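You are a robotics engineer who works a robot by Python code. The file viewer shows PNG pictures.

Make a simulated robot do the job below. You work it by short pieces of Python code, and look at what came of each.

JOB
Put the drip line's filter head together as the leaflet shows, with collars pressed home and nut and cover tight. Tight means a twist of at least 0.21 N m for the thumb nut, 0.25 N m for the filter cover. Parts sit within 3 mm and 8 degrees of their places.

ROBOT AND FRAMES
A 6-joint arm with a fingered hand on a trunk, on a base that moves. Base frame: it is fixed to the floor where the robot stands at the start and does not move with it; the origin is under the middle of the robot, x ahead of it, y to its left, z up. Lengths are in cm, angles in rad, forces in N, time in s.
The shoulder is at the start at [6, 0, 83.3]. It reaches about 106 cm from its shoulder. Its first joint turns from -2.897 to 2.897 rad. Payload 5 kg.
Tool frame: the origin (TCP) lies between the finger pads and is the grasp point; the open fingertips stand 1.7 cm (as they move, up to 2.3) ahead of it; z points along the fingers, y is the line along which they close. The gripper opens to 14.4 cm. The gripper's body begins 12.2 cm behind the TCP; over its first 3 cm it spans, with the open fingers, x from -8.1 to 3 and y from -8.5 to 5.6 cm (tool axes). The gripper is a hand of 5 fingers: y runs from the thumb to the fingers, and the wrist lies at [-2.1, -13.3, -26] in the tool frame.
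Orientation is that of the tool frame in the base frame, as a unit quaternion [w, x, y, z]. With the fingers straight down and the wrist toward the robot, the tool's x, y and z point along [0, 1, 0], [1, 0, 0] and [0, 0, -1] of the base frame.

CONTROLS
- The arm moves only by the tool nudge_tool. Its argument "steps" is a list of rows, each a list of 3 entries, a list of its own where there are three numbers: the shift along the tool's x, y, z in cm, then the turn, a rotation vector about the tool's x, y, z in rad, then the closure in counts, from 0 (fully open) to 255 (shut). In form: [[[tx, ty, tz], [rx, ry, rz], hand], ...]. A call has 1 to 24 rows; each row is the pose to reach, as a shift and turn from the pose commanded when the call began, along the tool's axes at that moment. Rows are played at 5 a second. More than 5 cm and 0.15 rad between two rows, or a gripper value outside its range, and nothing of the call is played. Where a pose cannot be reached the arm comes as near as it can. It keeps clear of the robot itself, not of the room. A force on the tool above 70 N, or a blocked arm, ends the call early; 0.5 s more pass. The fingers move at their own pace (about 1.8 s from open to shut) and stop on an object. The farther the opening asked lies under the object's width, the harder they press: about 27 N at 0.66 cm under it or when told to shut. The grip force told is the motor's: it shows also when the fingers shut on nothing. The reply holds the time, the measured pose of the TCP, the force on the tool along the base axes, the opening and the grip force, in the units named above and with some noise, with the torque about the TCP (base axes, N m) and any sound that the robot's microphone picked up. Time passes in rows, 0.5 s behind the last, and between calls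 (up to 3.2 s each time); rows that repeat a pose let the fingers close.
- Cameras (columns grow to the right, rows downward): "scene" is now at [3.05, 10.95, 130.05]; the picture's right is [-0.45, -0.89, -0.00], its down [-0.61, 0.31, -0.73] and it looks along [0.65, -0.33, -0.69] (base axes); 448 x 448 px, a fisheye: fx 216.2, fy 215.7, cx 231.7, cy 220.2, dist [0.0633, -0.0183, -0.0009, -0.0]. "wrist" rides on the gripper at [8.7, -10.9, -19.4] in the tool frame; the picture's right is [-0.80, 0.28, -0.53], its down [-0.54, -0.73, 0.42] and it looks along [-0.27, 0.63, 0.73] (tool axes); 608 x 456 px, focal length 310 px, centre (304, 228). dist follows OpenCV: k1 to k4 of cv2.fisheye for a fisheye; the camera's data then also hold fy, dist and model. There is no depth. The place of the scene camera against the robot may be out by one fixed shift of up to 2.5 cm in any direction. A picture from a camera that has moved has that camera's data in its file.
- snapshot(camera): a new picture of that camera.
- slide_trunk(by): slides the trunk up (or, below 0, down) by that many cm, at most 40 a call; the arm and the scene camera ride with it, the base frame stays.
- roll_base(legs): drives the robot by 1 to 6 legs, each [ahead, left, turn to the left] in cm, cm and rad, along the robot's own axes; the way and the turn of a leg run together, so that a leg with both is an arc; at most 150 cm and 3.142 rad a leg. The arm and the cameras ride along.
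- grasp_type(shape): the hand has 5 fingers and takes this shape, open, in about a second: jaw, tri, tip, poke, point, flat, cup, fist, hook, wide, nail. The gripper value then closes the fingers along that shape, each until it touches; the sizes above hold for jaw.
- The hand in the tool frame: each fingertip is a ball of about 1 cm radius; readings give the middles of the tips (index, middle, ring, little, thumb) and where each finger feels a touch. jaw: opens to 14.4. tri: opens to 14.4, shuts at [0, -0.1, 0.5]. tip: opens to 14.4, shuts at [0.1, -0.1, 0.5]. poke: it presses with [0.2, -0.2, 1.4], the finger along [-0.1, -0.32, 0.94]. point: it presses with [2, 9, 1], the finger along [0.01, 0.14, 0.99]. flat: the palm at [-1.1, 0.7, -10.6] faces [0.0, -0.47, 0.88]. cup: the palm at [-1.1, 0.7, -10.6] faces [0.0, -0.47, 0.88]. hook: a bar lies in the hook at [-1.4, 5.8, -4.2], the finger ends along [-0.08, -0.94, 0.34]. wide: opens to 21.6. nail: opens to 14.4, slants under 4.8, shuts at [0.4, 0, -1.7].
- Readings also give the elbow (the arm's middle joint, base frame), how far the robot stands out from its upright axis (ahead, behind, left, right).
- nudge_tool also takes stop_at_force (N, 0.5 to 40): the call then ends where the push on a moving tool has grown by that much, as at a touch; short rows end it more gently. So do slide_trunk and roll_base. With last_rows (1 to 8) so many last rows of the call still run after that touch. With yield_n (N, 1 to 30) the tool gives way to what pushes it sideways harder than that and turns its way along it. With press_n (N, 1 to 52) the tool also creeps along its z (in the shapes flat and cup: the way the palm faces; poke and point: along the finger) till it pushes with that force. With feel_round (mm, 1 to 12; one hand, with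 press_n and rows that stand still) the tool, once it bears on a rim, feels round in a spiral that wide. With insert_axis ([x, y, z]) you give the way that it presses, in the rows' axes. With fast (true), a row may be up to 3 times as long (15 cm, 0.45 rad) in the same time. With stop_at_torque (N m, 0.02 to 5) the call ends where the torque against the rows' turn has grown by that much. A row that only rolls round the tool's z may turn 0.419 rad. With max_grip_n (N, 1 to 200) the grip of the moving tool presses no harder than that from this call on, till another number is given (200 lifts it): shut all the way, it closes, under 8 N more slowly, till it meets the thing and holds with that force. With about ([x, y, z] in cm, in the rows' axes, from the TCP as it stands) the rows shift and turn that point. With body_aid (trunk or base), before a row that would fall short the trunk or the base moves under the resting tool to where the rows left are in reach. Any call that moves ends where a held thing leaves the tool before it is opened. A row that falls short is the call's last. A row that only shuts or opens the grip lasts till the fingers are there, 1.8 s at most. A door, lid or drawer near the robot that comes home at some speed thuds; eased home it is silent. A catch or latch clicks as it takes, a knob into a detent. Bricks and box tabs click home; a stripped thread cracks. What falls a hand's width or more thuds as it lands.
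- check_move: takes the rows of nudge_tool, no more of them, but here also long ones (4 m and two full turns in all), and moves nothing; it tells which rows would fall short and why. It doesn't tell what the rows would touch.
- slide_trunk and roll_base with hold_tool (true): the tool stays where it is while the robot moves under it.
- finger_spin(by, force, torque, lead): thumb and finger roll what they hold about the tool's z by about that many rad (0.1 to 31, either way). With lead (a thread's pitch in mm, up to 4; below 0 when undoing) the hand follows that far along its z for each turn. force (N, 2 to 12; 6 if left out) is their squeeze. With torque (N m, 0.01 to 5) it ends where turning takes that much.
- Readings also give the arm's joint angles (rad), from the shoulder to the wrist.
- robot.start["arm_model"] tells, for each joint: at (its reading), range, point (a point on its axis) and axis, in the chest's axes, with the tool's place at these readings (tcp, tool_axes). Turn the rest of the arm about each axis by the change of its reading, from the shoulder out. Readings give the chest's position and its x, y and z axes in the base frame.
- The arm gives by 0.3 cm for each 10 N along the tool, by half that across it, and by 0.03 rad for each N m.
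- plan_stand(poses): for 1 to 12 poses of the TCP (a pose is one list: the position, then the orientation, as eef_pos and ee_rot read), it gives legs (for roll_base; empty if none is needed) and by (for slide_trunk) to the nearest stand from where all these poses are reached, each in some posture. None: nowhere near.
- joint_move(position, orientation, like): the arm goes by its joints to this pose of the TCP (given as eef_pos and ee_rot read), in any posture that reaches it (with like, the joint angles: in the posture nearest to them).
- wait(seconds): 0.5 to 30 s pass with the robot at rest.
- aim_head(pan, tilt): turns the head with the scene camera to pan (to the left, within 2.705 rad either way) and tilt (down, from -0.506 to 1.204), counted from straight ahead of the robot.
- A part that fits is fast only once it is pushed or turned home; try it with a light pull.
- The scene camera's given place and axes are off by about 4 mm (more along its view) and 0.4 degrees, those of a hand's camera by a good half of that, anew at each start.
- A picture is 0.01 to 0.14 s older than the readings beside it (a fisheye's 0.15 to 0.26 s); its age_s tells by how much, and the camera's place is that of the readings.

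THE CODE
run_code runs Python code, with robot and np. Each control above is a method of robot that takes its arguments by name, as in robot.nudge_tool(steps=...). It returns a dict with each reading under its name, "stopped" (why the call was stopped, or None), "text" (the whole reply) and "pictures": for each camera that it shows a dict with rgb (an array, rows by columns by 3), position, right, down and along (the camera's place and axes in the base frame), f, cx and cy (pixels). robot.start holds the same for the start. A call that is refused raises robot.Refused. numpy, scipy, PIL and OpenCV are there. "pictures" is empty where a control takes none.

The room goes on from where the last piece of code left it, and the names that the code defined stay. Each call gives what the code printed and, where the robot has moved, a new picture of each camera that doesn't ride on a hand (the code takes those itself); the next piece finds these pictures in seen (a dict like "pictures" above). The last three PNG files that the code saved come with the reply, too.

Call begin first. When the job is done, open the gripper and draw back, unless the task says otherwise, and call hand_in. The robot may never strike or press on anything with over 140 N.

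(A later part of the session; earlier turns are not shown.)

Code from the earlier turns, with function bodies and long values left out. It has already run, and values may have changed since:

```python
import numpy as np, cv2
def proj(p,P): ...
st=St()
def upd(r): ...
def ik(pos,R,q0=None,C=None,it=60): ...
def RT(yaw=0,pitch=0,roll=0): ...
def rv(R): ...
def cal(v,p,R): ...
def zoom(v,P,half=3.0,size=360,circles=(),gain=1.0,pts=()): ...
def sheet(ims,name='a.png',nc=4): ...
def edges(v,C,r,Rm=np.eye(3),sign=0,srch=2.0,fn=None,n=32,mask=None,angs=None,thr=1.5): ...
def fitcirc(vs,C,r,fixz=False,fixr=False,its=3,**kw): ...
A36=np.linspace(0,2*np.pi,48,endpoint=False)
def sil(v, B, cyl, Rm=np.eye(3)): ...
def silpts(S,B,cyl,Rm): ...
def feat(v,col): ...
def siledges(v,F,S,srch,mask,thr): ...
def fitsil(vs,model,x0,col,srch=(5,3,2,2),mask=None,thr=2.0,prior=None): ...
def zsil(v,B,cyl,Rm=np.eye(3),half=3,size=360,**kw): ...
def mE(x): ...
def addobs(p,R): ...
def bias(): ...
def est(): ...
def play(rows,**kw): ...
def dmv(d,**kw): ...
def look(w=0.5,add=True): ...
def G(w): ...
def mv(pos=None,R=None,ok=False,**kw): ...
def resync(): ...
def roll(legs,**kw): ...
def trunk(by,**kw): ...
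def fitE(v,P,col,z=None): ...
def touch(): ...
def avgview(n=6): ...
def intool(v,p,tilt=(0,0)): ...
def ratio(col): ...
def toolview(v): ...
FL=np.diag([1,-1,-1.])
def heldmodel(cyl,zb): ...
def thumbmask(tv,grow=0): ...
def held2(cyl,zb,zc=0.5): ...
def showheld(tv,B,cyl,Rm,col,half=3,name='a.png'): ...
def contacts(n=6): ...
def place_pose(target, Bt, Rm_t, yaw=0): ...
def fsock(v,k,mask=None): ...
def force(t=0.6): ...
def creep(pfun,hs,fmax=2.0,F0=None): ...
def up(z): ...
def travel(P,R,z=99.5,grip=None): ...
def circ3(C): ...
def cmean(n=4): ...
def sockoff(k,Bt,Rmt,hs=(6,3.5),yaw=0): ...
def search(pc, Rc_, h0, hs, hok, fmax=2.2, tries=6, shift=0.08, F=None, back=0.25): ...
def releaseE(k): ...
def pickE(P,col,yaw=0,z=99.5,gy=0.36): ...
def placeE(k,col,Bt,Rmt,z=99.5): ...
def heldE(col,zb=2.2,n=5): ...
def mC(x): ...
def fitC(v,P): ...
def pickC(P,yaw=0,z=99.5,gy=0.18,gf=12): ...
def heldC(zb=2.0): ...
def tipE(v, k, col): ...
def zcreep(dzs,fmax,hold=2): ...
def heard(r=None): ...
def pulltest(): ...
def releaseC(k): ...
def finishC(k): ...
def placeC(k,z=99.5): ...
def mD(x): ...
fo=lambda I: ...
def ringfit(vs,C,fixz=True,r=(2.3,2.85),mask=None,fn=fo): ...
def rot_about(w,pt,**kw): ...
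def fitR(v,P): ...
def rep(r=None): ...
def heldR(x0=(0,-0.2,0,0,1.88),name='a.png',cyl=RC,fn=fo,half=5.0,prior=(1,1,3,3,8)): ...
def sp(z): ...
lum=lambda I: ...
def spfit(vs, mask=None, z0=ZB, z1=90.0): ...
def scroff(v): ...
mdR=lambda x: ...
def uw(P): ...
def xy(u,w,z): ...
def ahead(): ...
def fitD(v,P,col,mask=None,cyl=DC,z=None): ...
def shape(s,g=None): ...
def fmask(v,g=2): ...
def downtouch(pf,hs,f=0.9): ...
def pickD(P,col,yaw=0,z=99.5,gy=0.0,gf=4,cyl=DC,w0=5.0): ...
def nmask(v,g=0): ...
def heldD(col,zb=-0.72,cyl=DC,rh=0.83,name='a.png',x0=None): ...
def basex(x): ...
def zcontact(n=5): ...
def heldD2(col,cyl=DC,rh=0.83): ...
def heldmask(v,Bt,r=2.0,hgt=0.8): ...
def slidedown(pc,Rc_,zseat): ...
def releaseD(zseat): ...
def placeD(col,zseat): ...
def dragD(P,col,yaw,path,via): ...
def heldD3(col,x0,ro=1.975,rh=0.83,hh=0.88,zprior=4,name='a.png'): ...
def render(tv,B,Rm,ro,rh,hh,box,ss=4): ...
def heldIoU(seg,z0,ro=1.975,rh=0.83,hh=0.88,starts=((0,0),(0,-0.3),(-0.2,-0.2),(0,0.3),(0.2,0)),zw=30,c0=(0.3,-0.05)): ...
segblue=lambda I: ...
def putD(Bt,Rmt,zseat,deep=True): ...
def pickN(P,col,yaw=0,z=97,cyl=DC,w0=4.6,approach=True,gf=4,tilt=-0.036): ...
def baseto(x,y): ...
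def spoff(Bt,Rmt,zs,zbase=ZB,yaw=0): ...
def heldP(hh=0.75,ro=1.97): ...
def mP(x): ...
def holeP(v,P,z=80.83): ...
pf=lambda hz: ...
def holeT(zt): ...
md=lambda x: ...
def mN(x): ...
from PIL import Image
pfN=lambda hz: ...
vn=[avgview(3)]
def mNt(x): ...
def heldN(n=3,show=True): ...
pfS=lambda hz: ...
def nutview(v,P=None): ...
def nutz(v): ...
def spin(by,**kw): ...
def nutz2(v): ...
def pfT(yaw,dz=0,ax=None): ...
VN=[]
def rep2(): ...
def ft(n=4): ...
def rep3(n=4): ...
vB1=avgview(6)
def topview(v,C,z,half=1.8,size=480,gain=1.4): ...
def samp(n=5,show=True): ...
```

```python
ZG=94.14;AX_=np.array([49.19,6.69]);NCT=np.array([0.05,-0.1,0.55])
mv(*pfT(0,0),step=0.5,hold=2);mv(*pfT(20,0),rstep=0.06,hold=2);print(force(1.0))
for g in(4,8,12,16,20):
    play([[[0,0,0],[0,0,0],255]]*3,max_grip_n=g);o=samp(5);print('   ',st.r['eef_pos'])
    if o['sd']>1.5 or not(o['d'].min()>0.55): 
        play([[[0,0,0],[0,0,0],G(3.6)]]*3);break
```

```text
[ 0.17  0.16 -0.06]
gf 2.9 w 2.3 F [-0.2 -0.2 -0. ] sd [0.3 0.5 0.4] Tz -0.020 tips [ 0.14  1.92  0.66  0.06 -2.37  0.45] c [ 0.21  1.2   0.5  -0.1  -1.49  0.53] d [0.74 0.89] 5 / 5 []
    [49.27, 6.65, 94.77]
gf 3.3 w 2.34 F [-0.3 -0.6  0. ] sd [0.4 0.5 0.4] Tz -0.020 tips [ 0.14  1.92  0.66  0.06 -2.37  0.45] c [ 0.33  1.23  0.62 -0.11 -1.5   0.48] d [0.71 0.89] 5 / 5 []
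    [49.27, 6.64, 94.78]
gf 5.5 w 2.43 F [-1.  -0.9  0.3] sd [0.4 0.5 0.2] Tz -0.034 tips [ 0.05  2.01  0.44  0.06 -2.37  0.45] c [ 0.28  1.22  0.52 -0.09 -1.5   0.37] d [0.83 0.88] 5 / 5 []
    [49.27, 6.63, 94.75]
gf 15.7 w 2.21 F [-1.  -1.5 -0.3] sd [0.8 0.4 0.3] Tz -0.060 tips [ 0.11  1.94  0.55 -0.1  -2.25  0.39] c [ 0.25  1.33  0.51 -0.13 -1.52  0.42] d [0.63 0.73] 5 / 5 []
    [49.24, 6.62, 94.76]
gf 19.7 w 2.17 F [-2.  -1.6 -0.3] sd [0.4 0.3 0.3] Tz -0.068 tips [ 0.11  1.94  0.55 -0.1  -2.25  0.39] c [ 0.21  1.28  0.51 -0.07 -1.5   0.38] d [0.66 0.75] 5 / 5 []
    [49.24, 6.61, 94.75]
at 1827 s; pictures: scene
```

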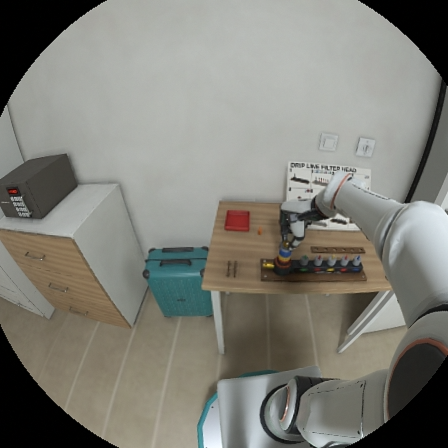

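```python
def tstep(yaw,n=3):
    r=mv(*pfT(yaw),rstep=0.03,hold=1,ok=True);h=heard(r)
    print('yaw',yaw,r['stopped'],h,end=' ');o=samp(n);o['stop']=r['stopped'] or h;return o
yaw=20;ims=[zoom(toolview(avgview(2)),[0,0,0.3],2.4,400,gain=1.5)]
for k in range(10):
    yaw-=2.5;o=tstep(yaw)
    if k%2: ims.append(zoom(toolview(avgview(2)),[0,0,0.3],2.4,400,gain=1.5))
    if o['T'][2]>0.26 or o['stop'] or o['sd']>1.8 or not(o['d'].min()>0.5): break
ims.append(zoom(toolview(avgview(2)),[0,0,0.3],2.4,400,gain=1.5));sheet(ims,'a.png',4)
```

```text
noise 2.9310416393859193
yaw 17.5 None [] gf 20.0 w 2.19 F [-2.6 -2.8  0.6] sd [0.2 0.5 0.4] Tz -0.070 tips [ 0.11  1.94  0.55 -0.11 -2.35  0.34] c [ 0.17  1.19  0.48 -0.21 -1.51  0.38] d [0.75 0.85] 3 / 3 []
yaw 15.0 None [] gf 19.6 w 2.18 F [-1.7 -1.2  0.4] sd [0.2 0.3 0.5] Tz -0.047 tips [ 0.11  1.94  0.55 -0.08 -2.17  0.34] c [ 0.21  1.21  0.48 -0.21 -1.36  0.37] d [0.74 0.82] 3 / 3 []
noise 1.7774825344535694
yaw 12.5 None [] gf 19.7 w 2.23 F [-0.  -2.1 -0. ] sd [0.4 0.7 0.4] Tz 0.007 tips [ 0.11  1.85  0.48  0.01 -2.21  0.41] c [ 0.24  1.24  0.51 -0.17 -1.38  0.39] d [0.62 0.85] 3 / 3 []
yaw 10.0 None [] gf 19.6 w 2.19 F [-1.8 -0.8  0.2] sd [0.1 0.2 0.3] Tz 0.117 tips [ 0.11  1.85  0.48  0.01 -2.21  0.41] c [ 0.11  1.2   0.51 -0.1  -1.39  0.38] d [0.65 0.82] 3 / 3 []
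noise 3.577067263032417
yaw 7.5 None [] gf 20.0 w 2.15 F [-1.6 -0.2  0.7] sd [0.1 0.5 0.3] Tz 0.120 tips [ 0.11  1.85  0.48  0.01 -2.21  0.41] c [ 0.13  1.25  0.56  0.04 -1.4   0.39] d [0.6  0.81] 3 / 3 []
yaw 5.0 None [] gf 20.0 w 2.13 F [-1.6 -0.3  0.6] sd [0.3 0.3 0.1] Tz 0.150 tips [ 0.11  1.85  0.48 -0.1  -2.21  0.39] c [ 0.13  1.19  0.5  -0.   -1.41  0.39] d [0.66 0.81] 3 / 3 []
noise 1.3685754778587076
yaw 2.5 None [] gf 20.4 w 2.11 F [-1.3  0.9  1.3] sd [0.4 0.2 0.4] Tz 0.187 tips [ 0.11  1.85  0.48 -0.12 -2.2   0.45] c [ 0.02  1.2   0.53 -0.01 -1.4   0.41] d [0.66 0.81] 3 / 3 []
yaw 0.0 None [] gf 20.4 w 2.13 F [-1.4  0.7  0.6] sd [0.3 0.1 0.2] Tz 0.227 tips [ 0.11  1.85  0.48 -0.12 -2.2   0.45] c [-0.03  1.18  0.48  0.02 -1.36  0.38] d [0.68 0.85] 3 / 3 []
noise 1.104927284754781
yaw -2.5 None [] gf 19.7 w 2.13 F [-1.8 -0.2  0.6] sd [0.1 0.4 0.3] Tz 0.277 tips [ 0.11  1.85  0.48 -0.12 -2.2   0.45] c [-0.02  1.2   0.52  0.02 -1.39  0.4 ] d [0.66 0.82] 3 / 3 []
noise 1.3196198069155927
at 1850 s; pictures: scene, a.png
```

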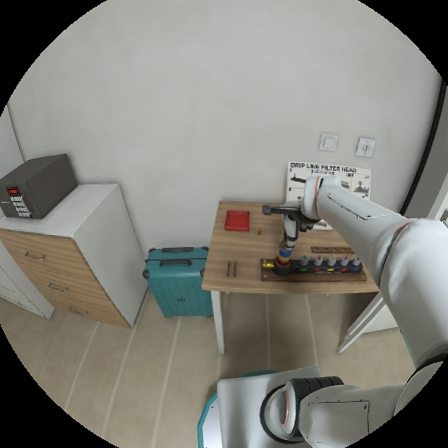

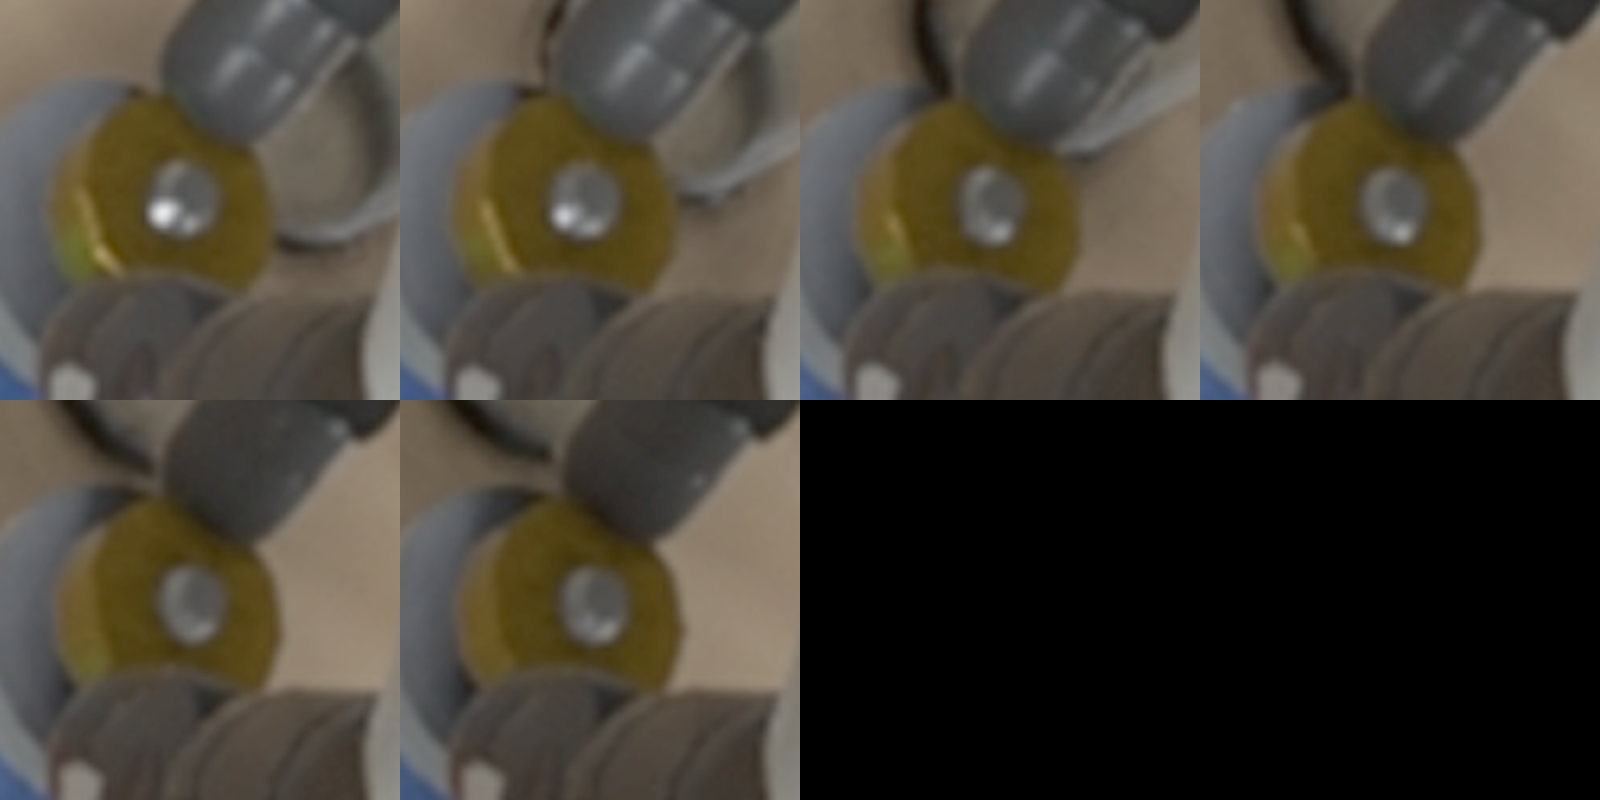

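```python
o=samp(8)
if o['T'][2]<0.285:
    yaw-=1.0;o=tstep(yaw,8)
TN=o['T'][2]
# ease the twist off, then open
yaw+=2;o=tstep(yaw,3)
play([[[0,0,0],[0,0,0],G(4.0)]]*4);print(heard());o=samp(8)
print('nut torque',TN-o['T'][2])
dmv([0,0,1.5],quiet=True,step=0.5);dmv([0,0,3],quiet=True,step=1.5)
mv(xy(49,11,98),RT(-40,0),step=2,stop_at_force=4);vB2=avgview(6)
sheet([topview(v,(49.13,6.67),94.3) for v in [vB1,vB2]],'a.png',2)
```

```text
gf 20.1 w 2.14 F [-2.  -1.   0.3] sd [0.4 0.6 0.4] Tz 0.261 tips [ 0.11  1.85  0.48  0.01 -2.19  0.39] c [-0.01  1.21  0.52  0.12 -1.4   0.38] d [0.66 0.79] 8 / 8 []
yaw -3.5 None [] gf 19.9 w 2.14 F [-2.1 -1.7  0.8] sd [0.5 0.3 0.6] Tz 0.266 tips [ 0.11  1.85  0.48  0.01 -2.19  0.39] c [ 0.01  1.21  0.48  0.11 -1.42  0.4 ] d [0.64 0.78] 8 / 8 []
yaw -1.5 None [] gf 19.8 w 2.14 F [-1.9  1.  -0.8] sd [0.3 0.6 0.1] Tz 0.237 tips [ 0.11  1.85  0.48  0.12 -2.27  0.36] c [ 0.01  1.22  0.43  0.24 -1.4   0.37] d [0.64 0.88] 3 / 3 []
[]
gf 0.1 w 4.17 F [ 0.4  0.1 -0. ] sd [0.5 0.3 0.5] Tz -0.010 tips [-0.01  3.    0.63  0.11 -3.27  0.38] c [nan nan nan nan nan nan] d [nan nan] 0 / 8 []
nut torque 0.27625
noise 2.8551240190688176
at 1871 s; pictures: scene, a.png
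```

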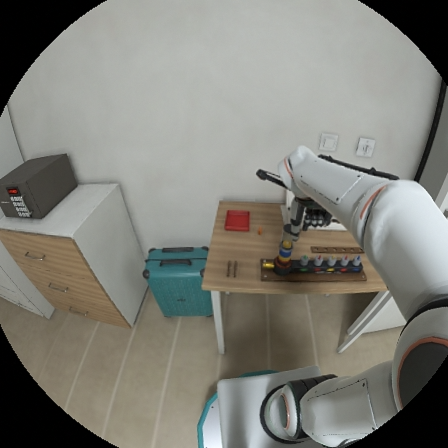

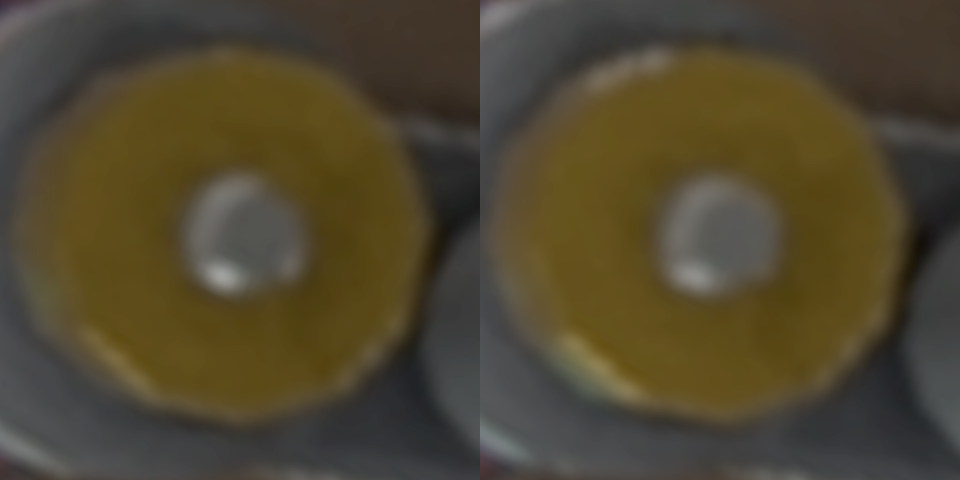

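```python
VC=[];CP0=np.array([62.2,0.3])
for (u_,w_,z_,yw,pt) in[(61,4,99,-40,0),(60,3,98,0,0),(62,5,98,30,0),(58,2,97,0,-25)]:
    mv(xy(u_,w_,z_),RT(yw,pt),step=3,stop_at_force=4);v=avgview(4);VC.append(v);print(v['position'],proj(v,np.r_[CP0,85]))
sheet([zoom(v,np.r_[CP0,85],7.5,700,gain=1.3) for v in VC],'a.png',2)
```

```text
noise 3.3134825100967764
[ 60.338   7.713 118.47 ] [166.861 342.355]
noise 1.9763714167548387
[ 50.191   3.297 117.443] [176.742 278.995]
noise 1.2400021325628132
[ 48.472  -1.194 117.438] [202.399 282.022]
noise 1.7878898750045589
[ 40.97    3.879 109.913] [149.126 301.145]
at 1886 s; pictures: scene, a.png
```

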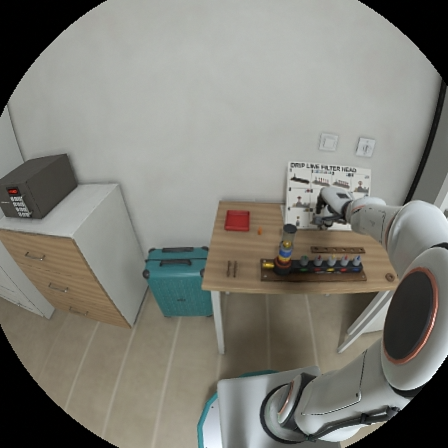

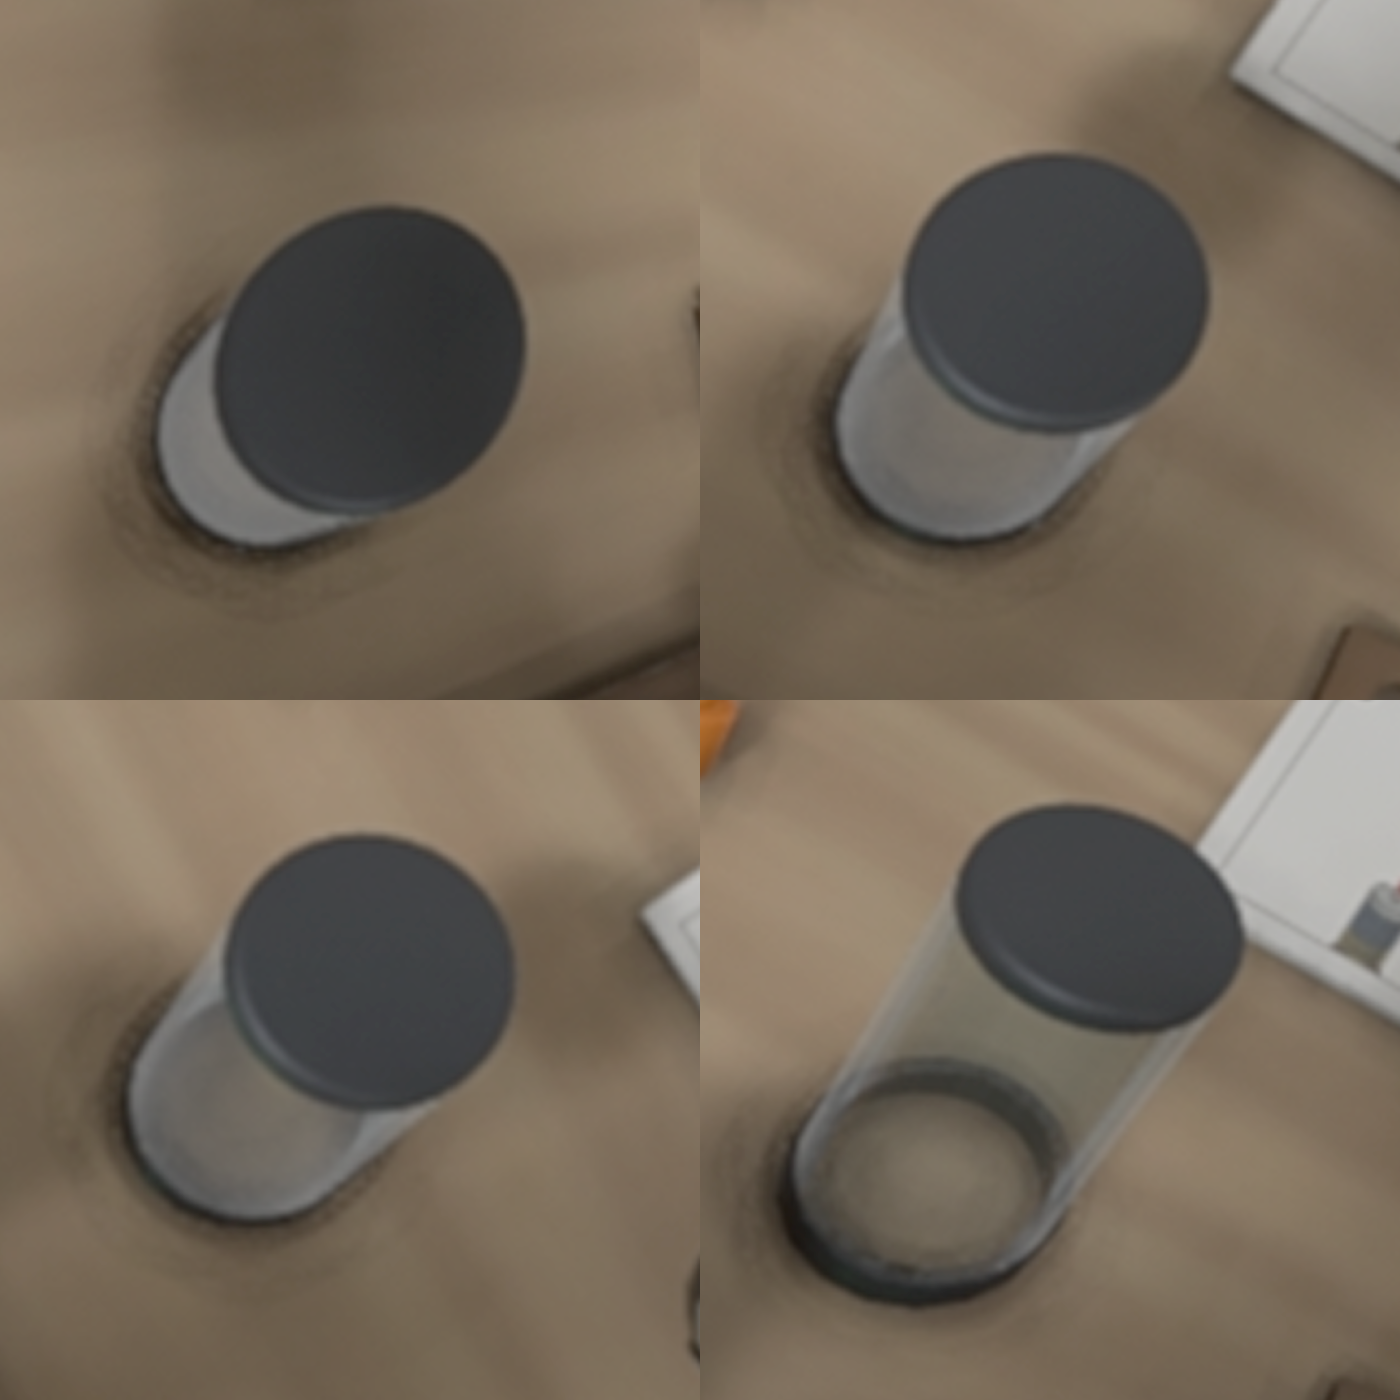

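```python
dark=lambda I:-I.mean(2)
for v in VC: v['mask']=None
mCap=lambda x:(np.r_[x[:2],x[2]-x[4]],[(x[3],0,x[4])],np.eye(3))
x0=[62.2,0.3,89.7,2.8,0.4]
for it in range(2):
    xc=fitsil(VC,mCap,x0,dark,srch=(8,5,3,2,2),prior=(.1,.1,.1,.1,1));print('cap',xc);x0=xc[0]
x=xc[0]
mFoot=lambda y:(np.r_[y[:2],80.1],[(y[2],0,y[3])],np.eye(3))
xf=fitsil(VC[3:]+[vn[-1]]*0,mFoot,[x[0],x[1],2.85,1.0],dark,srch=(3,2,2),prior=(.5,.5,.5,1));print('foot',xf)
cs=[(np.r_[x[:2],x[2]],x[3]),(np.r_[x[:2],x[2]-x[4]],x[3]),(np.r_[x[:2],80.1],2.85),(np.r_[x[:2],81.1],2.85)]
sheet([zoom(v,np.r_[CP0,85],7.5,700,gain=1.5,circles=cs) for v in VC],'a.png',2)
```

```text
cap (array([61.627,  0.944, 89.987,  2.687,  0.406]), 0.22, 557)
cap (array([61.627,  0.944, 89.987,  2.687,  0.406]), 0.22, 557)
foot (array([61.799,  0.93 ,  2.915,  0.675]), 0.16, 140)
at 1886 s; pictures: a.png
```

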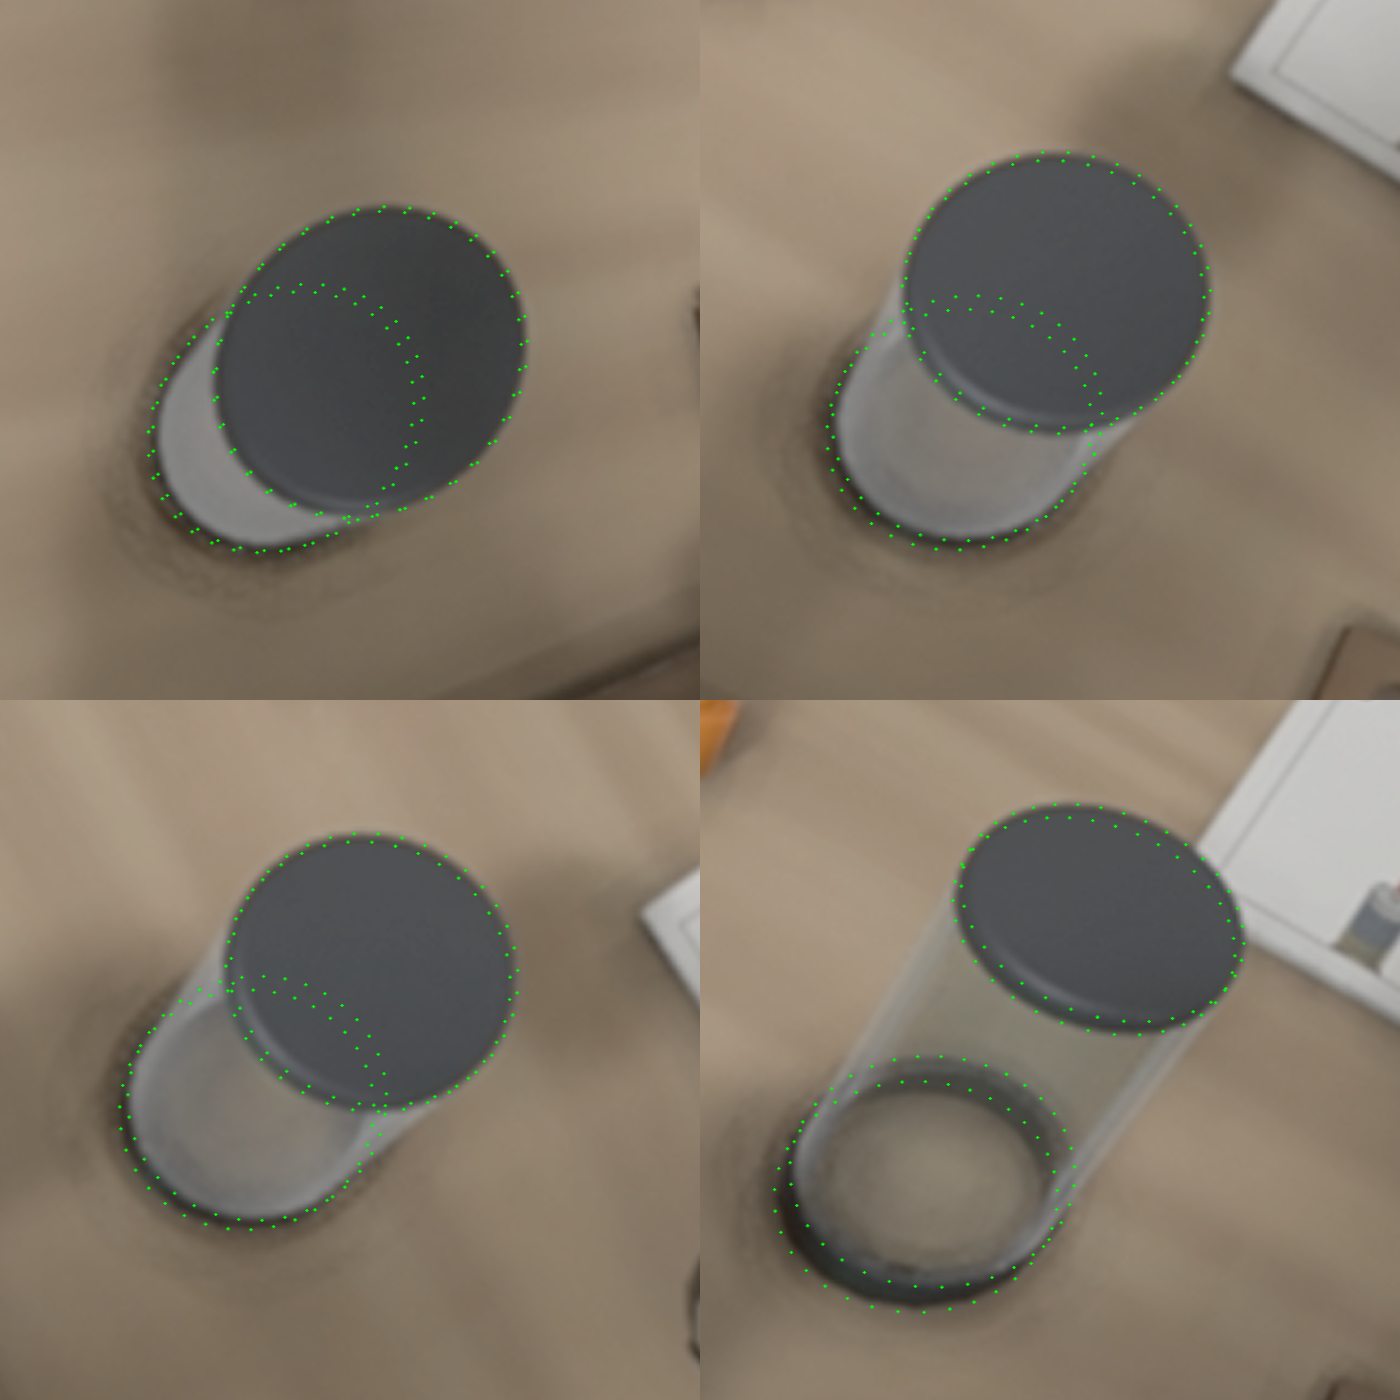

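```python
mv(xy(61,8,99),RT(0),step=3)
shape('tri',G(7.6));play([[[0,0,0],[0,0,0],G(7.6)]]*4,max_grip_n=6);print(st.r['fingertips'])
CT=np.array([0.0,0.12,0.55]);CC0=np.array([61.63,0.94])
def pfC(C,zball,yaw=0):
    R=RT(yaw);return np.r_[C,zball]-R@CT,R
def tmask(v):
    m=np.zeros((456,608),np.uint8);tv=toolview(v)
    for i,dirn,r_ in((0,np.array([0,0.2,-0.98]),16),(1,np.array([0,0.2,-0.98]),16),(4,np.array([0,-0.3,-0.95]),23)):
        for s in np.arange(0,7,0.7):
            u=proj(tv,tv['tips'][i]+s*dirn);cv2.circle(m,tuple(u.astype(int)),r_+int(s),1,-1)
    cv2.fillPoly(m,[np.array([(325,330),(345,270),(400,215),(608,200),(608,456),(330,400)])],1)
    return m
def fitCap(v,C,z=89.99):
    v['mask']=tmask(v);o=fitsil([v],lambda x:(np.r_[x[:2],z-0.4],[(2.69,0,0.4)],np.eye(3)),C,dark,srch=(5,3,2,2));print('cap',o);return o[0]
ims=[]
for zb in(96,92.5):
    mv(*pfC(CC0,zb),step=1.5,stop_at_force=4);v=avgview(3);c=fitCap(v,CC0);ims.append(zoom(v,np.r_[CC0,88],7,600,gain=1.4,circles=[(np.r_[c,89.99],2.69)]))
sheet(ims,'a.png',2);Image.fromarray(v['rgb']).save('w.png')
```

```text
[[1.22, 4.78, 0.64], [-1.24, 4.75, 0.59], [-3.45, -0.96, -7.77], [-5.12, -1.24, -8.84], [-0.02, -4.86, 0.41]]
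noise 3.436243304539432
cap (array([61.614,  1.01 ]), 0.07, 114)
noise 1.475549952793588
cap (array([61.719,  0.864]), 0.08, 138)
at 1896 s; pictures: scene, a.png, w.png
```

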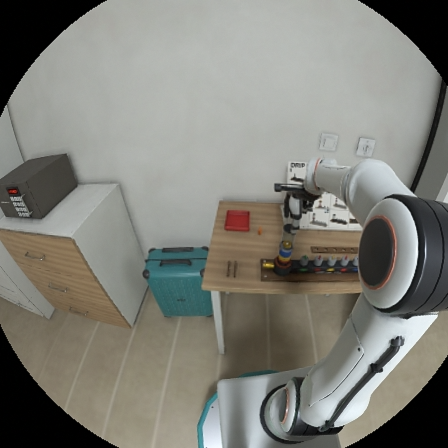

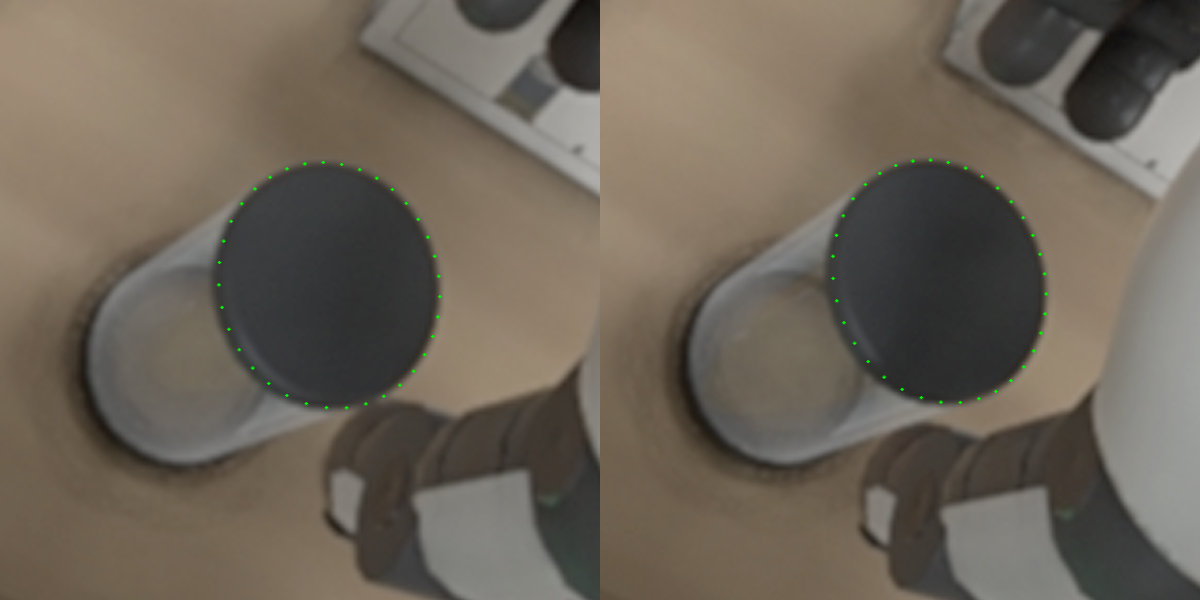

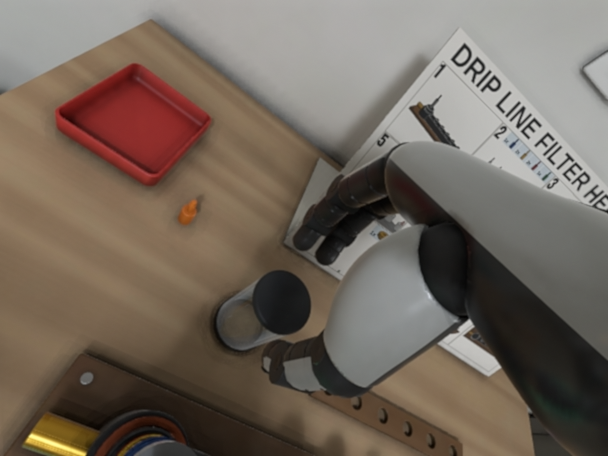

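```python
CC0=np.array([61.66,0.93])
mv(*pfC(CC0,88.3),step=1,stop_at_force=3);F0=force(1.0);print(F0)
play([[[0,0,0],[0,0,0],G(6.0)]]*3,max_grip_n=5);rep()
play([[[0,0,0],[0,0,0],255]]*3,max_grip_n=5);force();rep()
def samp3(n=4):
    Fs=[];Ts=[];out=[];M=[]
    for k in range(n):
        r=upd(robot.wait(seconds=0.5));Fs.append(r['ft_force']);M.append(r['mean force']);Ts.append(r['ft_torque']);out.append(r.get('touch'))
    Fs=np.array(Fs);Ts=np.array(Ts);ok=[t for t in out if t and t[0] and t[1] and t[4]]
    c=np.mean([[t[0],t[1],t[4]] for t in ok],0) if ok else np.full((3,3),np.nan)
    tp=np.array([r['fingertips'][i] for i in(0,1,4)]);d=np.linalg.norm(tp-c,axis=1)
    print('gf',r['grasp_force'],'w',r['gripper_width'],'F',np.mean(M,0).round(1),'sd',Fs.std(0).max().round(1),'T',Ts.mean(0).round(3),'c',c.ravel().round(2),'d',d.round(2),len(ok),'/',n,heard())
    return dict(F=np.mean(M,0),sd=Fs.std(0).max(),T=Ts.mean(0),d=d,c=c,tp=tp,n=len(ok))
o=samp3()
play([[[0,0,0],[0,0,0],255]]*3,max_grip_n=12);o=samp3()
v=avgview(3);c=fitCap(v,CC0);sheet([zoom(v,np.r_[CC0,86],7,700,gain=1.4,circles=[(np.r_[c,89.99],2.69),(np.r_[c,80.1],2.78)])],'a.png',1)
```

```text
[ 0.29 -0.06 -0.09]
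88.84 w 6.08 gf 0.0 [-0.02, 0.03, -0.02] [[1.23, 4.03, 0.48], [-1.29, 4.04, 0.55], [0.05, -4.16, 0.42]] None None
88.85 w 4.91 gf 4.8 [0.29, 0.03, 0.29] [[1.25, 3.25, 0.55], [-1.35, 3.32, 0.49], [0.01, -3.6, 0.4]] [[0.94, 2.44, 0.58], [-1.17, 2.54, 0.51], [-0.1, -2.73, 0.32]] None
gf 5.4 w 4.91 F [ 0.1 -0.2  0.2] sd 0.4 T [-0.015  0.002  0.   ] c [ 0.94  2.5   0.47 -1.1   2.5   0.51 -0.11 -2.68  0.38] d [0.82 0.85 0.92] 4 / 4 []
gf 11.8 w 4.6 F [ 0.  -0.4  0.5] sd 0.5 T [0.003 0.038 0.01 ] c [ 0.94  2.49  0.58 -1.1   2.51  0.58 -0.1  -2.68  0.39] d [0.86 0.82 0.89] 4 / 4 []
noise 5.570218762792532
cap (array([61.474,  0.941]), 0.13, 50)
at 1908 s; pictures: scene, a.png
```

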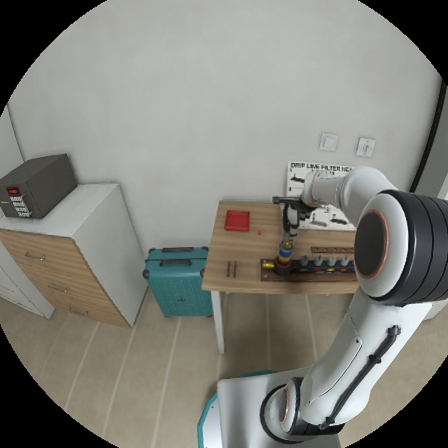

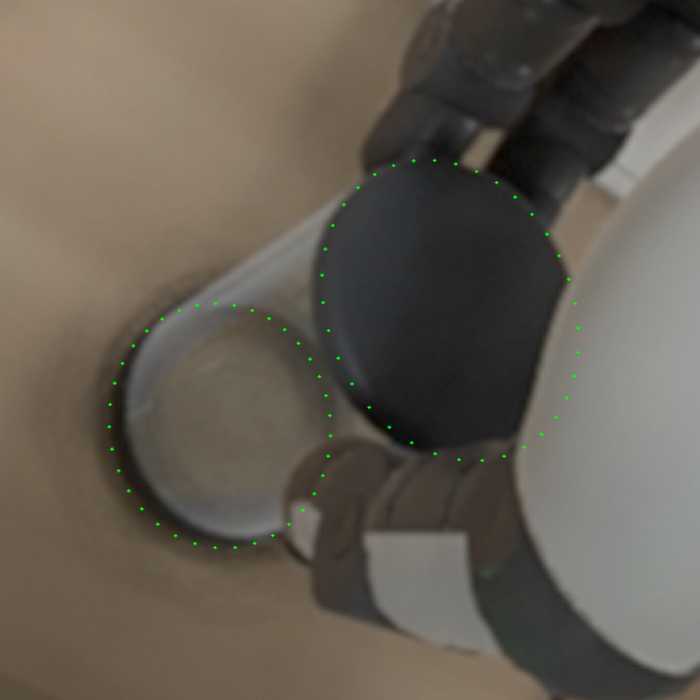

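```python
vg=v
for dz in(0.4,2.0):
    r=dmv([0,0,dz],quiet=True,hold=2,step=0.4);assert not r['stopped'];o=samp3(3)
dmv([0,0,4],quiet=True,step=1.5)
def heldCov(show=True,n=4):
    v=avgview(n);tv=toolview(v);tv['mask']=tmask(v)
    top=fitsil([tv],lambda x:(np.r_[x[:2],-1.15+0.4],[(2.69,0,0.4)],FL),[-0.08,0.0],dark,srch=(4,3,2,2))
    # foot ring: keep only the part of its outline that is not seen through the glass
    m=tv['mask'].copy();pts_=np.vstack([proj(tv,np.r_[top[0],z]+2.69*np.c_[np.cos(A36),np.sin(A36),0*A36]) for z in(-1.15,4.0)])
    cv2.fillConvexPoly(m,cv2.convexHull(pts_.astype(np.int32)),1);tv['mask']=m
    foot=fitsil([tv],lambda x:(np.r_[x[:2],8.72],[(x[2],0,1.0)],FL),[-0.08,0.0,2.78],dark,srch=(4,3,2,2),prior=(.1,.1,3))
    print('top',top,'foot',foot)
    if show:
        cs=[(np.r_[top[0],-1.15],2.69),(np.r_[foot[0][:2],8.72],foot[0][2]),(np.r_[foot[0][:2],7.72],foot[0][2])]
        sheet([zoom(tv,[0,0,3.5],7,750,gain=1.5,circles=cs),zoom(tv,[0,0,3.5],7,750,gain=1.5)],'a.png',2)
    return top[0],foot[0],tv
print(FL);tp_,ft_,tv=heldCov()
```

```text
gf 11.7 w 4.6 F [ 0.2 -0.1 -0.6] sd 0.6 T [-0.023 -0.023  0.007] c [ 1.05  2.41  0.65 -1.07  2.48  0.62 -0.1  -2.69  0.42] d [0.9  0.86 0.89] 3 / 3 []
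gf 12.2 w 4.6 F [ 0.1 -0.2 -0.6] sd 0.5 T [-0.013  0.003  0.02 ] c [ 1.02  2.37  0.59 -1.1   2.48  0.58 -0.07 -2.69  0.36] d [0.94 0.85 0.88] 3 / 3 []
[[ 1.  0.  0.]
 [ 0. -1.  0.]
 [ 0.  0. -1.]]
noise 5.81126657383852
top (array([ 0.006, -0.063]), 0.14, 50) foot (array([-0.052,  0.117,  2.887]), 0.14, 77)
at 1915 s; pictures: scene, a.png
```

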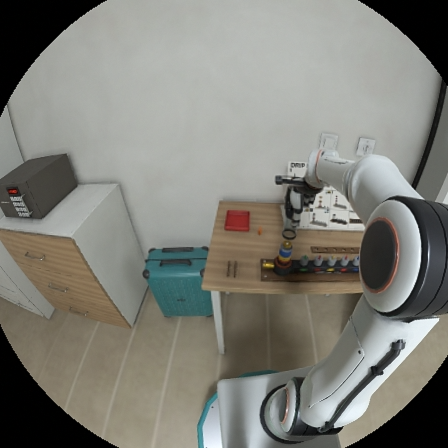

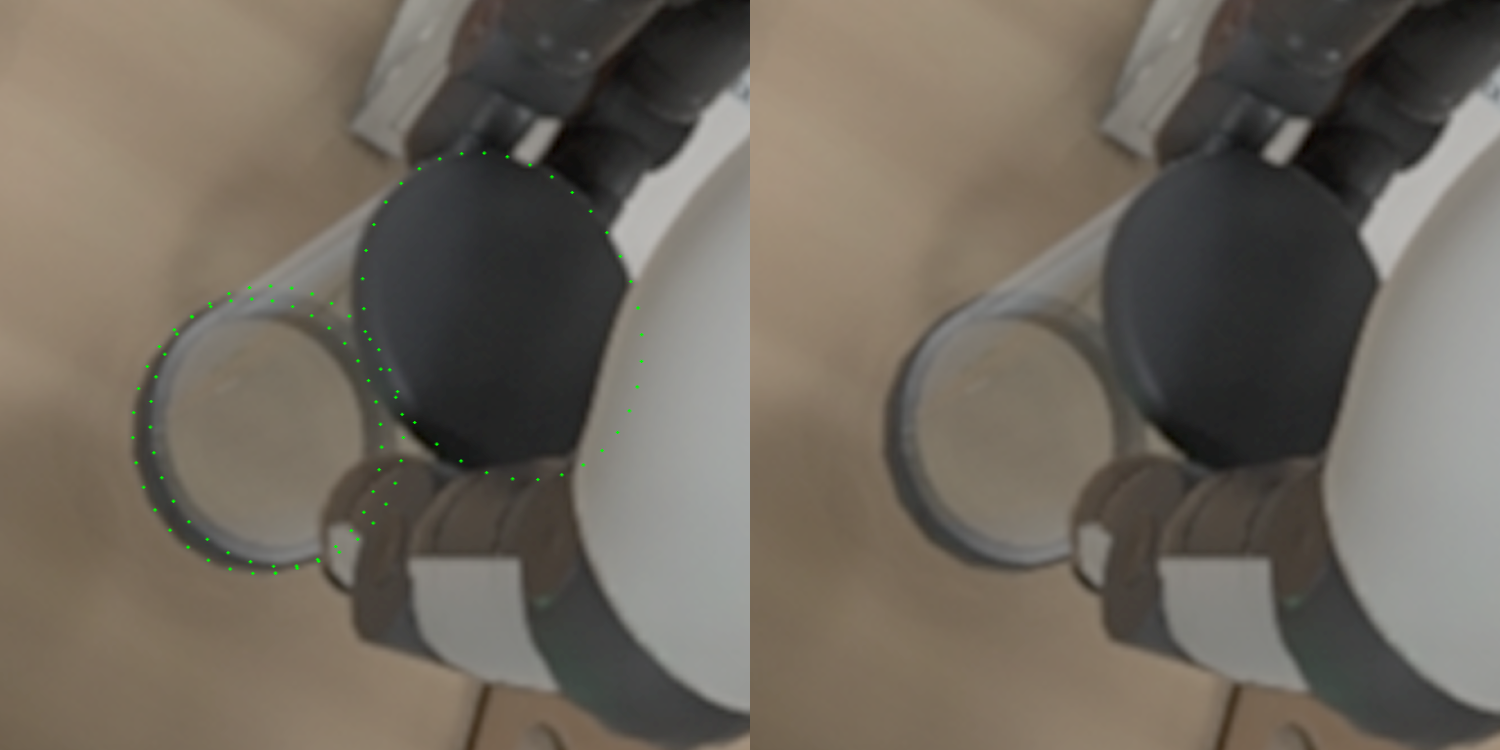

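```python
tg=toolview(vg);m=tmask(vg);pts_=np.vstack([proj(tg,np.r_[0,0,z]+2.69*np.c_[np.cos(A36),np.sin(A36),0*A36]) for z in(-1.15,4.0)]);cv2.fillConvexPoly(m,cv2.convexHull(pts_.astype(np.int32)),1);tg['mask']=m
print('on table',fitsil([tg],lambda x:(np.r_[x[:2],8.72],[(x[2],0,1.0)],FL),[-0.08,0.0,2.78],dark,srch=(4,3,2,2),prior=(.1,.1,3)))
print('inner',fitcirc([tv],np.r_[ft_[:2],8.72],2.4,fixz=True,sign=0,srch=2,mask=tmask(v)))
BC=np.array([-0.06,0.09,8.72]);a=np.array([-0.04,-0.04,0.5])-BC;a/=np.linalg.norm(a)
RmC=np.c_[np.cross([0,1.,0],a),np.cross(a,np.cross([0,1.,0],a)),a];print(RmC)
SPN=np.array([49.19,6.68])
pfV=lambda z,yaw=0,off=(0,0):place_pose(np.r_[SPN+off,z],BC,RmC,yaw)
for z in(98,90,85.6): print(ik(*pfV(z)))
p,R=est();mv([p[0],p[1],106.8],R,step=2);o=samp3(2)
mv(*pfV(98),step=2);o=samp3(2);print(st.r['joint angles'],st.r['chest position'])
tp_,ft_,tv=heldCov(False);v=avgview(3);print(scroff(v));Image.fromarray(v['rgb']).save('w.png')
sheet([zoom(v,np.r_[SPN,95],7,750,gain=1.4,circles=[(np.r_[SPN,93.0],2.0),(np.r_[SPN,94.3],1.35),(np.r_[SPN,98],2.87)])],'a.png',1)
```

```text
on table (array([-0.097,  0.175,  2.969]), 0.27, 71)
inner (array([0.053, 0.153, 8.72 , 2.434]), np.float64(0.33617958737536774), 23)
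[[-1.     0.     0.002]
 [ 0.     1.    -0.016]
 [-0.002 -0.016 -1.   ]]
(array([ 0.208, -0.299,  0.   ,  1.897, -0.255,  1.069, -0.339]), 0.0026716944317538125)
(array([ 0.207, -0.292,  0.   ,  2.085, -0.179,  0.836, -0.279]), 0.0006069886332450495)
(array([ 0.207, -0.268,  0.   ,  2.173, -0.136,  0.703, -0.25 ]), 0.0013530345155157533)
gf 11.9 w 4.59 F [ 0.  -0.1 -0.5] sd 0.6 T [-0.01  -0.025  0.   ] c [ 1.02  2.4   0.56 -1.1   2.48  0.55 -0.08 -2.7   0.4 ] d [0.92 0.86 0.88] 2 / 2 []
gf 11.5 w 4.59 F [ 0.1  0.  -0.5] sd 1.0 T [-0.005  0.02  -0.005] c [ 0.95  2.51  0.63 -1.06  2.55  0.62 -0.11 -2.71  0.41] d [0.83 0.78 0.87] 2 / 2 []
[0.202, -0.293, 0.0, 1.894, -0.258, 1.066, -0.332] [-3.64, 13.99, 95.15]
noise 1.1481358231986862
top (array([ 0.014, -0.045]), 0.14, 45) foot (array([0.031, 0.169, 2.789]), 0.35, 62)
noise 1.3857920931097112
[array([-0.025, -0.019]), array([ 0.064, -0.049])]
at 1922 s; pictures: scene, w.png, a.png
```

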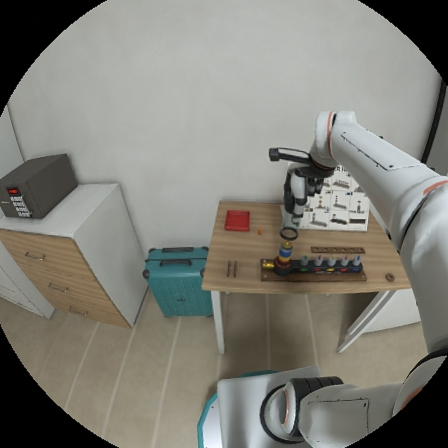

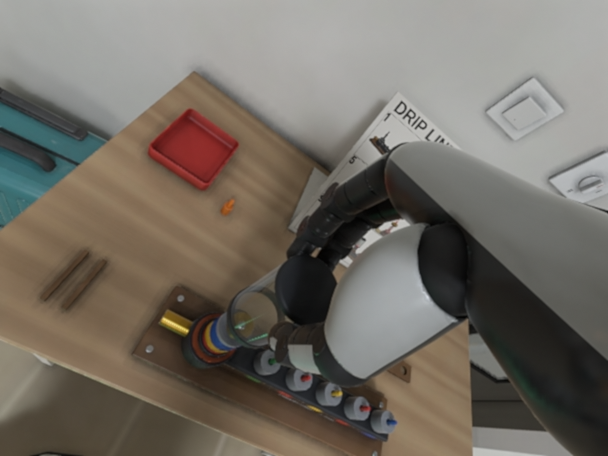

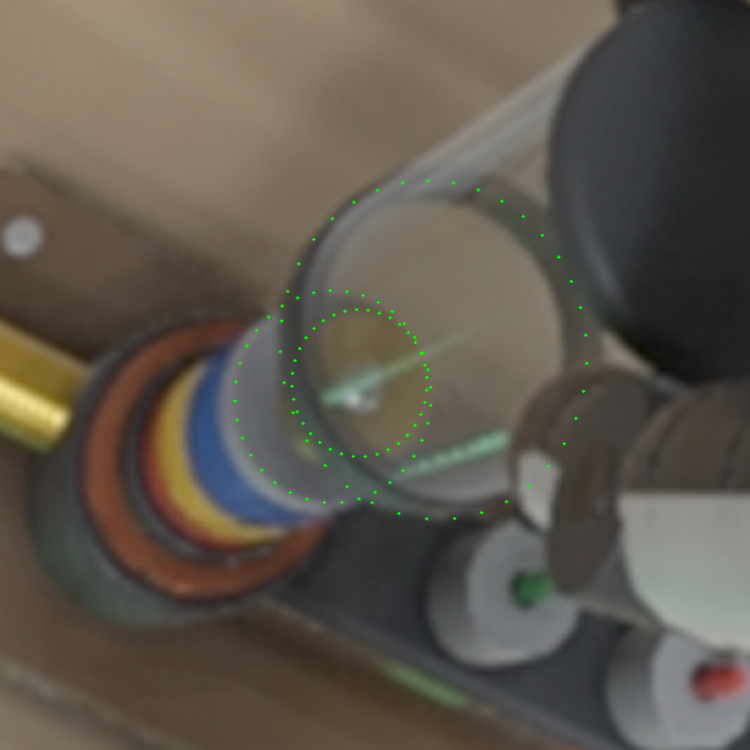

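```python
SPN=np.array([49.14,6.66])
orng=lambda I:I[...,0]*0.75-I[...,2]*0.5-I[...,1]*0.5
def oring(v):
    m=tmask(v);tv=toolview(v);pts_=np.vstack([proj(tv,np.r_[BC[:2],z]+3.0*np.c_[np.cos(A36),np.sin(A36),0*A36]) for z in(-1.15,8.72)]);cv2.fillConvexPoly(m,cv2.convexHull(pts_.astype(np.int32)),1)
    pts_=np.vstack([proj(v,np.r_[SPN,z]+2.2*np.c_[np.cos(A36),np.sin(A36),0*A36]) for z in(86.8,93)]);cv2.fillConvexPoly(m,cv2.convexHull(pts_.astype(np.int32)),1);v['mask']=m
    o=fitsil([v],lambda x:(np.r_[x[:2],85.23],[(x[2],0,0.42)],np.eye(3)),np.r_[SPN,2.88],orng,srch=(3,2,2),prior=(.1,.1,2));print('oring',o,scroff(v));return o[0]
ims=[]
for z in(95.5,93.4,92.0,90.0,88.0):
    r=mv(*pfV(z),step=0.5,stop_at_force=2.0,ok=True);print(z,r['stopped'],end=' ');o=samp3(2)
    v=avgview(3);x=oring(v)
    ims.append(zoom(v,np.r_[SPN,(z+85.5)/2],6,520,gain=1.5,circles=[(np.r_[x[:2],85.65],x[2])] if x is not None else []))
    if r['stopped'] or o['sd']>1.5: break
sheet(ims,'a.png',3)
```

```text
95.5 None gf 12.1 w 4.59 F [-0.   0.1 -0.2] sd 0.8 T [ 0.015 -0.025  0.   ] c [ 1.    2.42  0.62 -1.15  2.48  0.45 -0.06 -2.72  0.39] d [0.91 0.77 0.85] 2 / 2 []
noise 1.145863403946691
oring (array([49.151,  6.58 ,  2.948]), 0.11, 69) [array([-0.055, -0.008]), array([0.022, 0.001])]
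93.4 None gf 12.1 w 4.56 F [ 0.   0.4 -0.4] sd 1.2 T [-0.02   0.01  -0.005] c [ 1.01  2.43  0.59 -1.1   2.5   0.57 -0.06 -2.7   0.42] d [0.89 0.77 0.87] 2 / 2 []
noise 1.954165805136651
oring (array([49.213,  6.666,  2.947]), 0.08, 64) [array([0.021, 0.084]), array([0.087, 0.065])]
92.0 None gf 12.2 w 4.56 F [-0.2  0.  -0.5] sd 0.4 T [-0.015  0.005 -0.02 ] c [ 1.    2.4   0.61 -1.09  2.54  0.6  -0.07 -2.68  0.38] d [0.92 0.74 0.79] 2 / 2 []
noise 3.176283637163394
oring (array([49.264,  6.662,  2.954]), 0.09, 70) [array([0.216, 0.042]), array([0.128, 0.079])]
90.0 None gf 12.5 w 4.56 F [ 0.3 -0.1 -0.6] sd 0.6 T [-0.02   0.005  0.01 ] c [ 0.96  2.39  0.6  -1.09  2.51  0.6  -0.13 -2.68  0.37] d [0.94 0.76 0.98] 2 / 2 []
noise 2.702907392588145
oring (array([49.258,  6.663,  2.944]), 0.13, 70) [array([0.075, 0.067]), array([0.144, 0.082])]
88.0 None gf 12.1 w 4.42 F [-0.2  0.2 -0.3] sd 0.2 T [ 0.     0.025 -0.025] c [ 1.02  2.4   0.62 -1.08  2.5   0.6  -0.02 -2.72  0.4 ] d [0.92 0.76 0.94] 2 / 2 []
noise 1.7905529602266776
oring (array([49.247,  6.695,  2.928]), 0.15, 69) [array([0.074, 0.098]), array([0.174, 0.083])]
at 1937 s; pictures: scene, a.png
```

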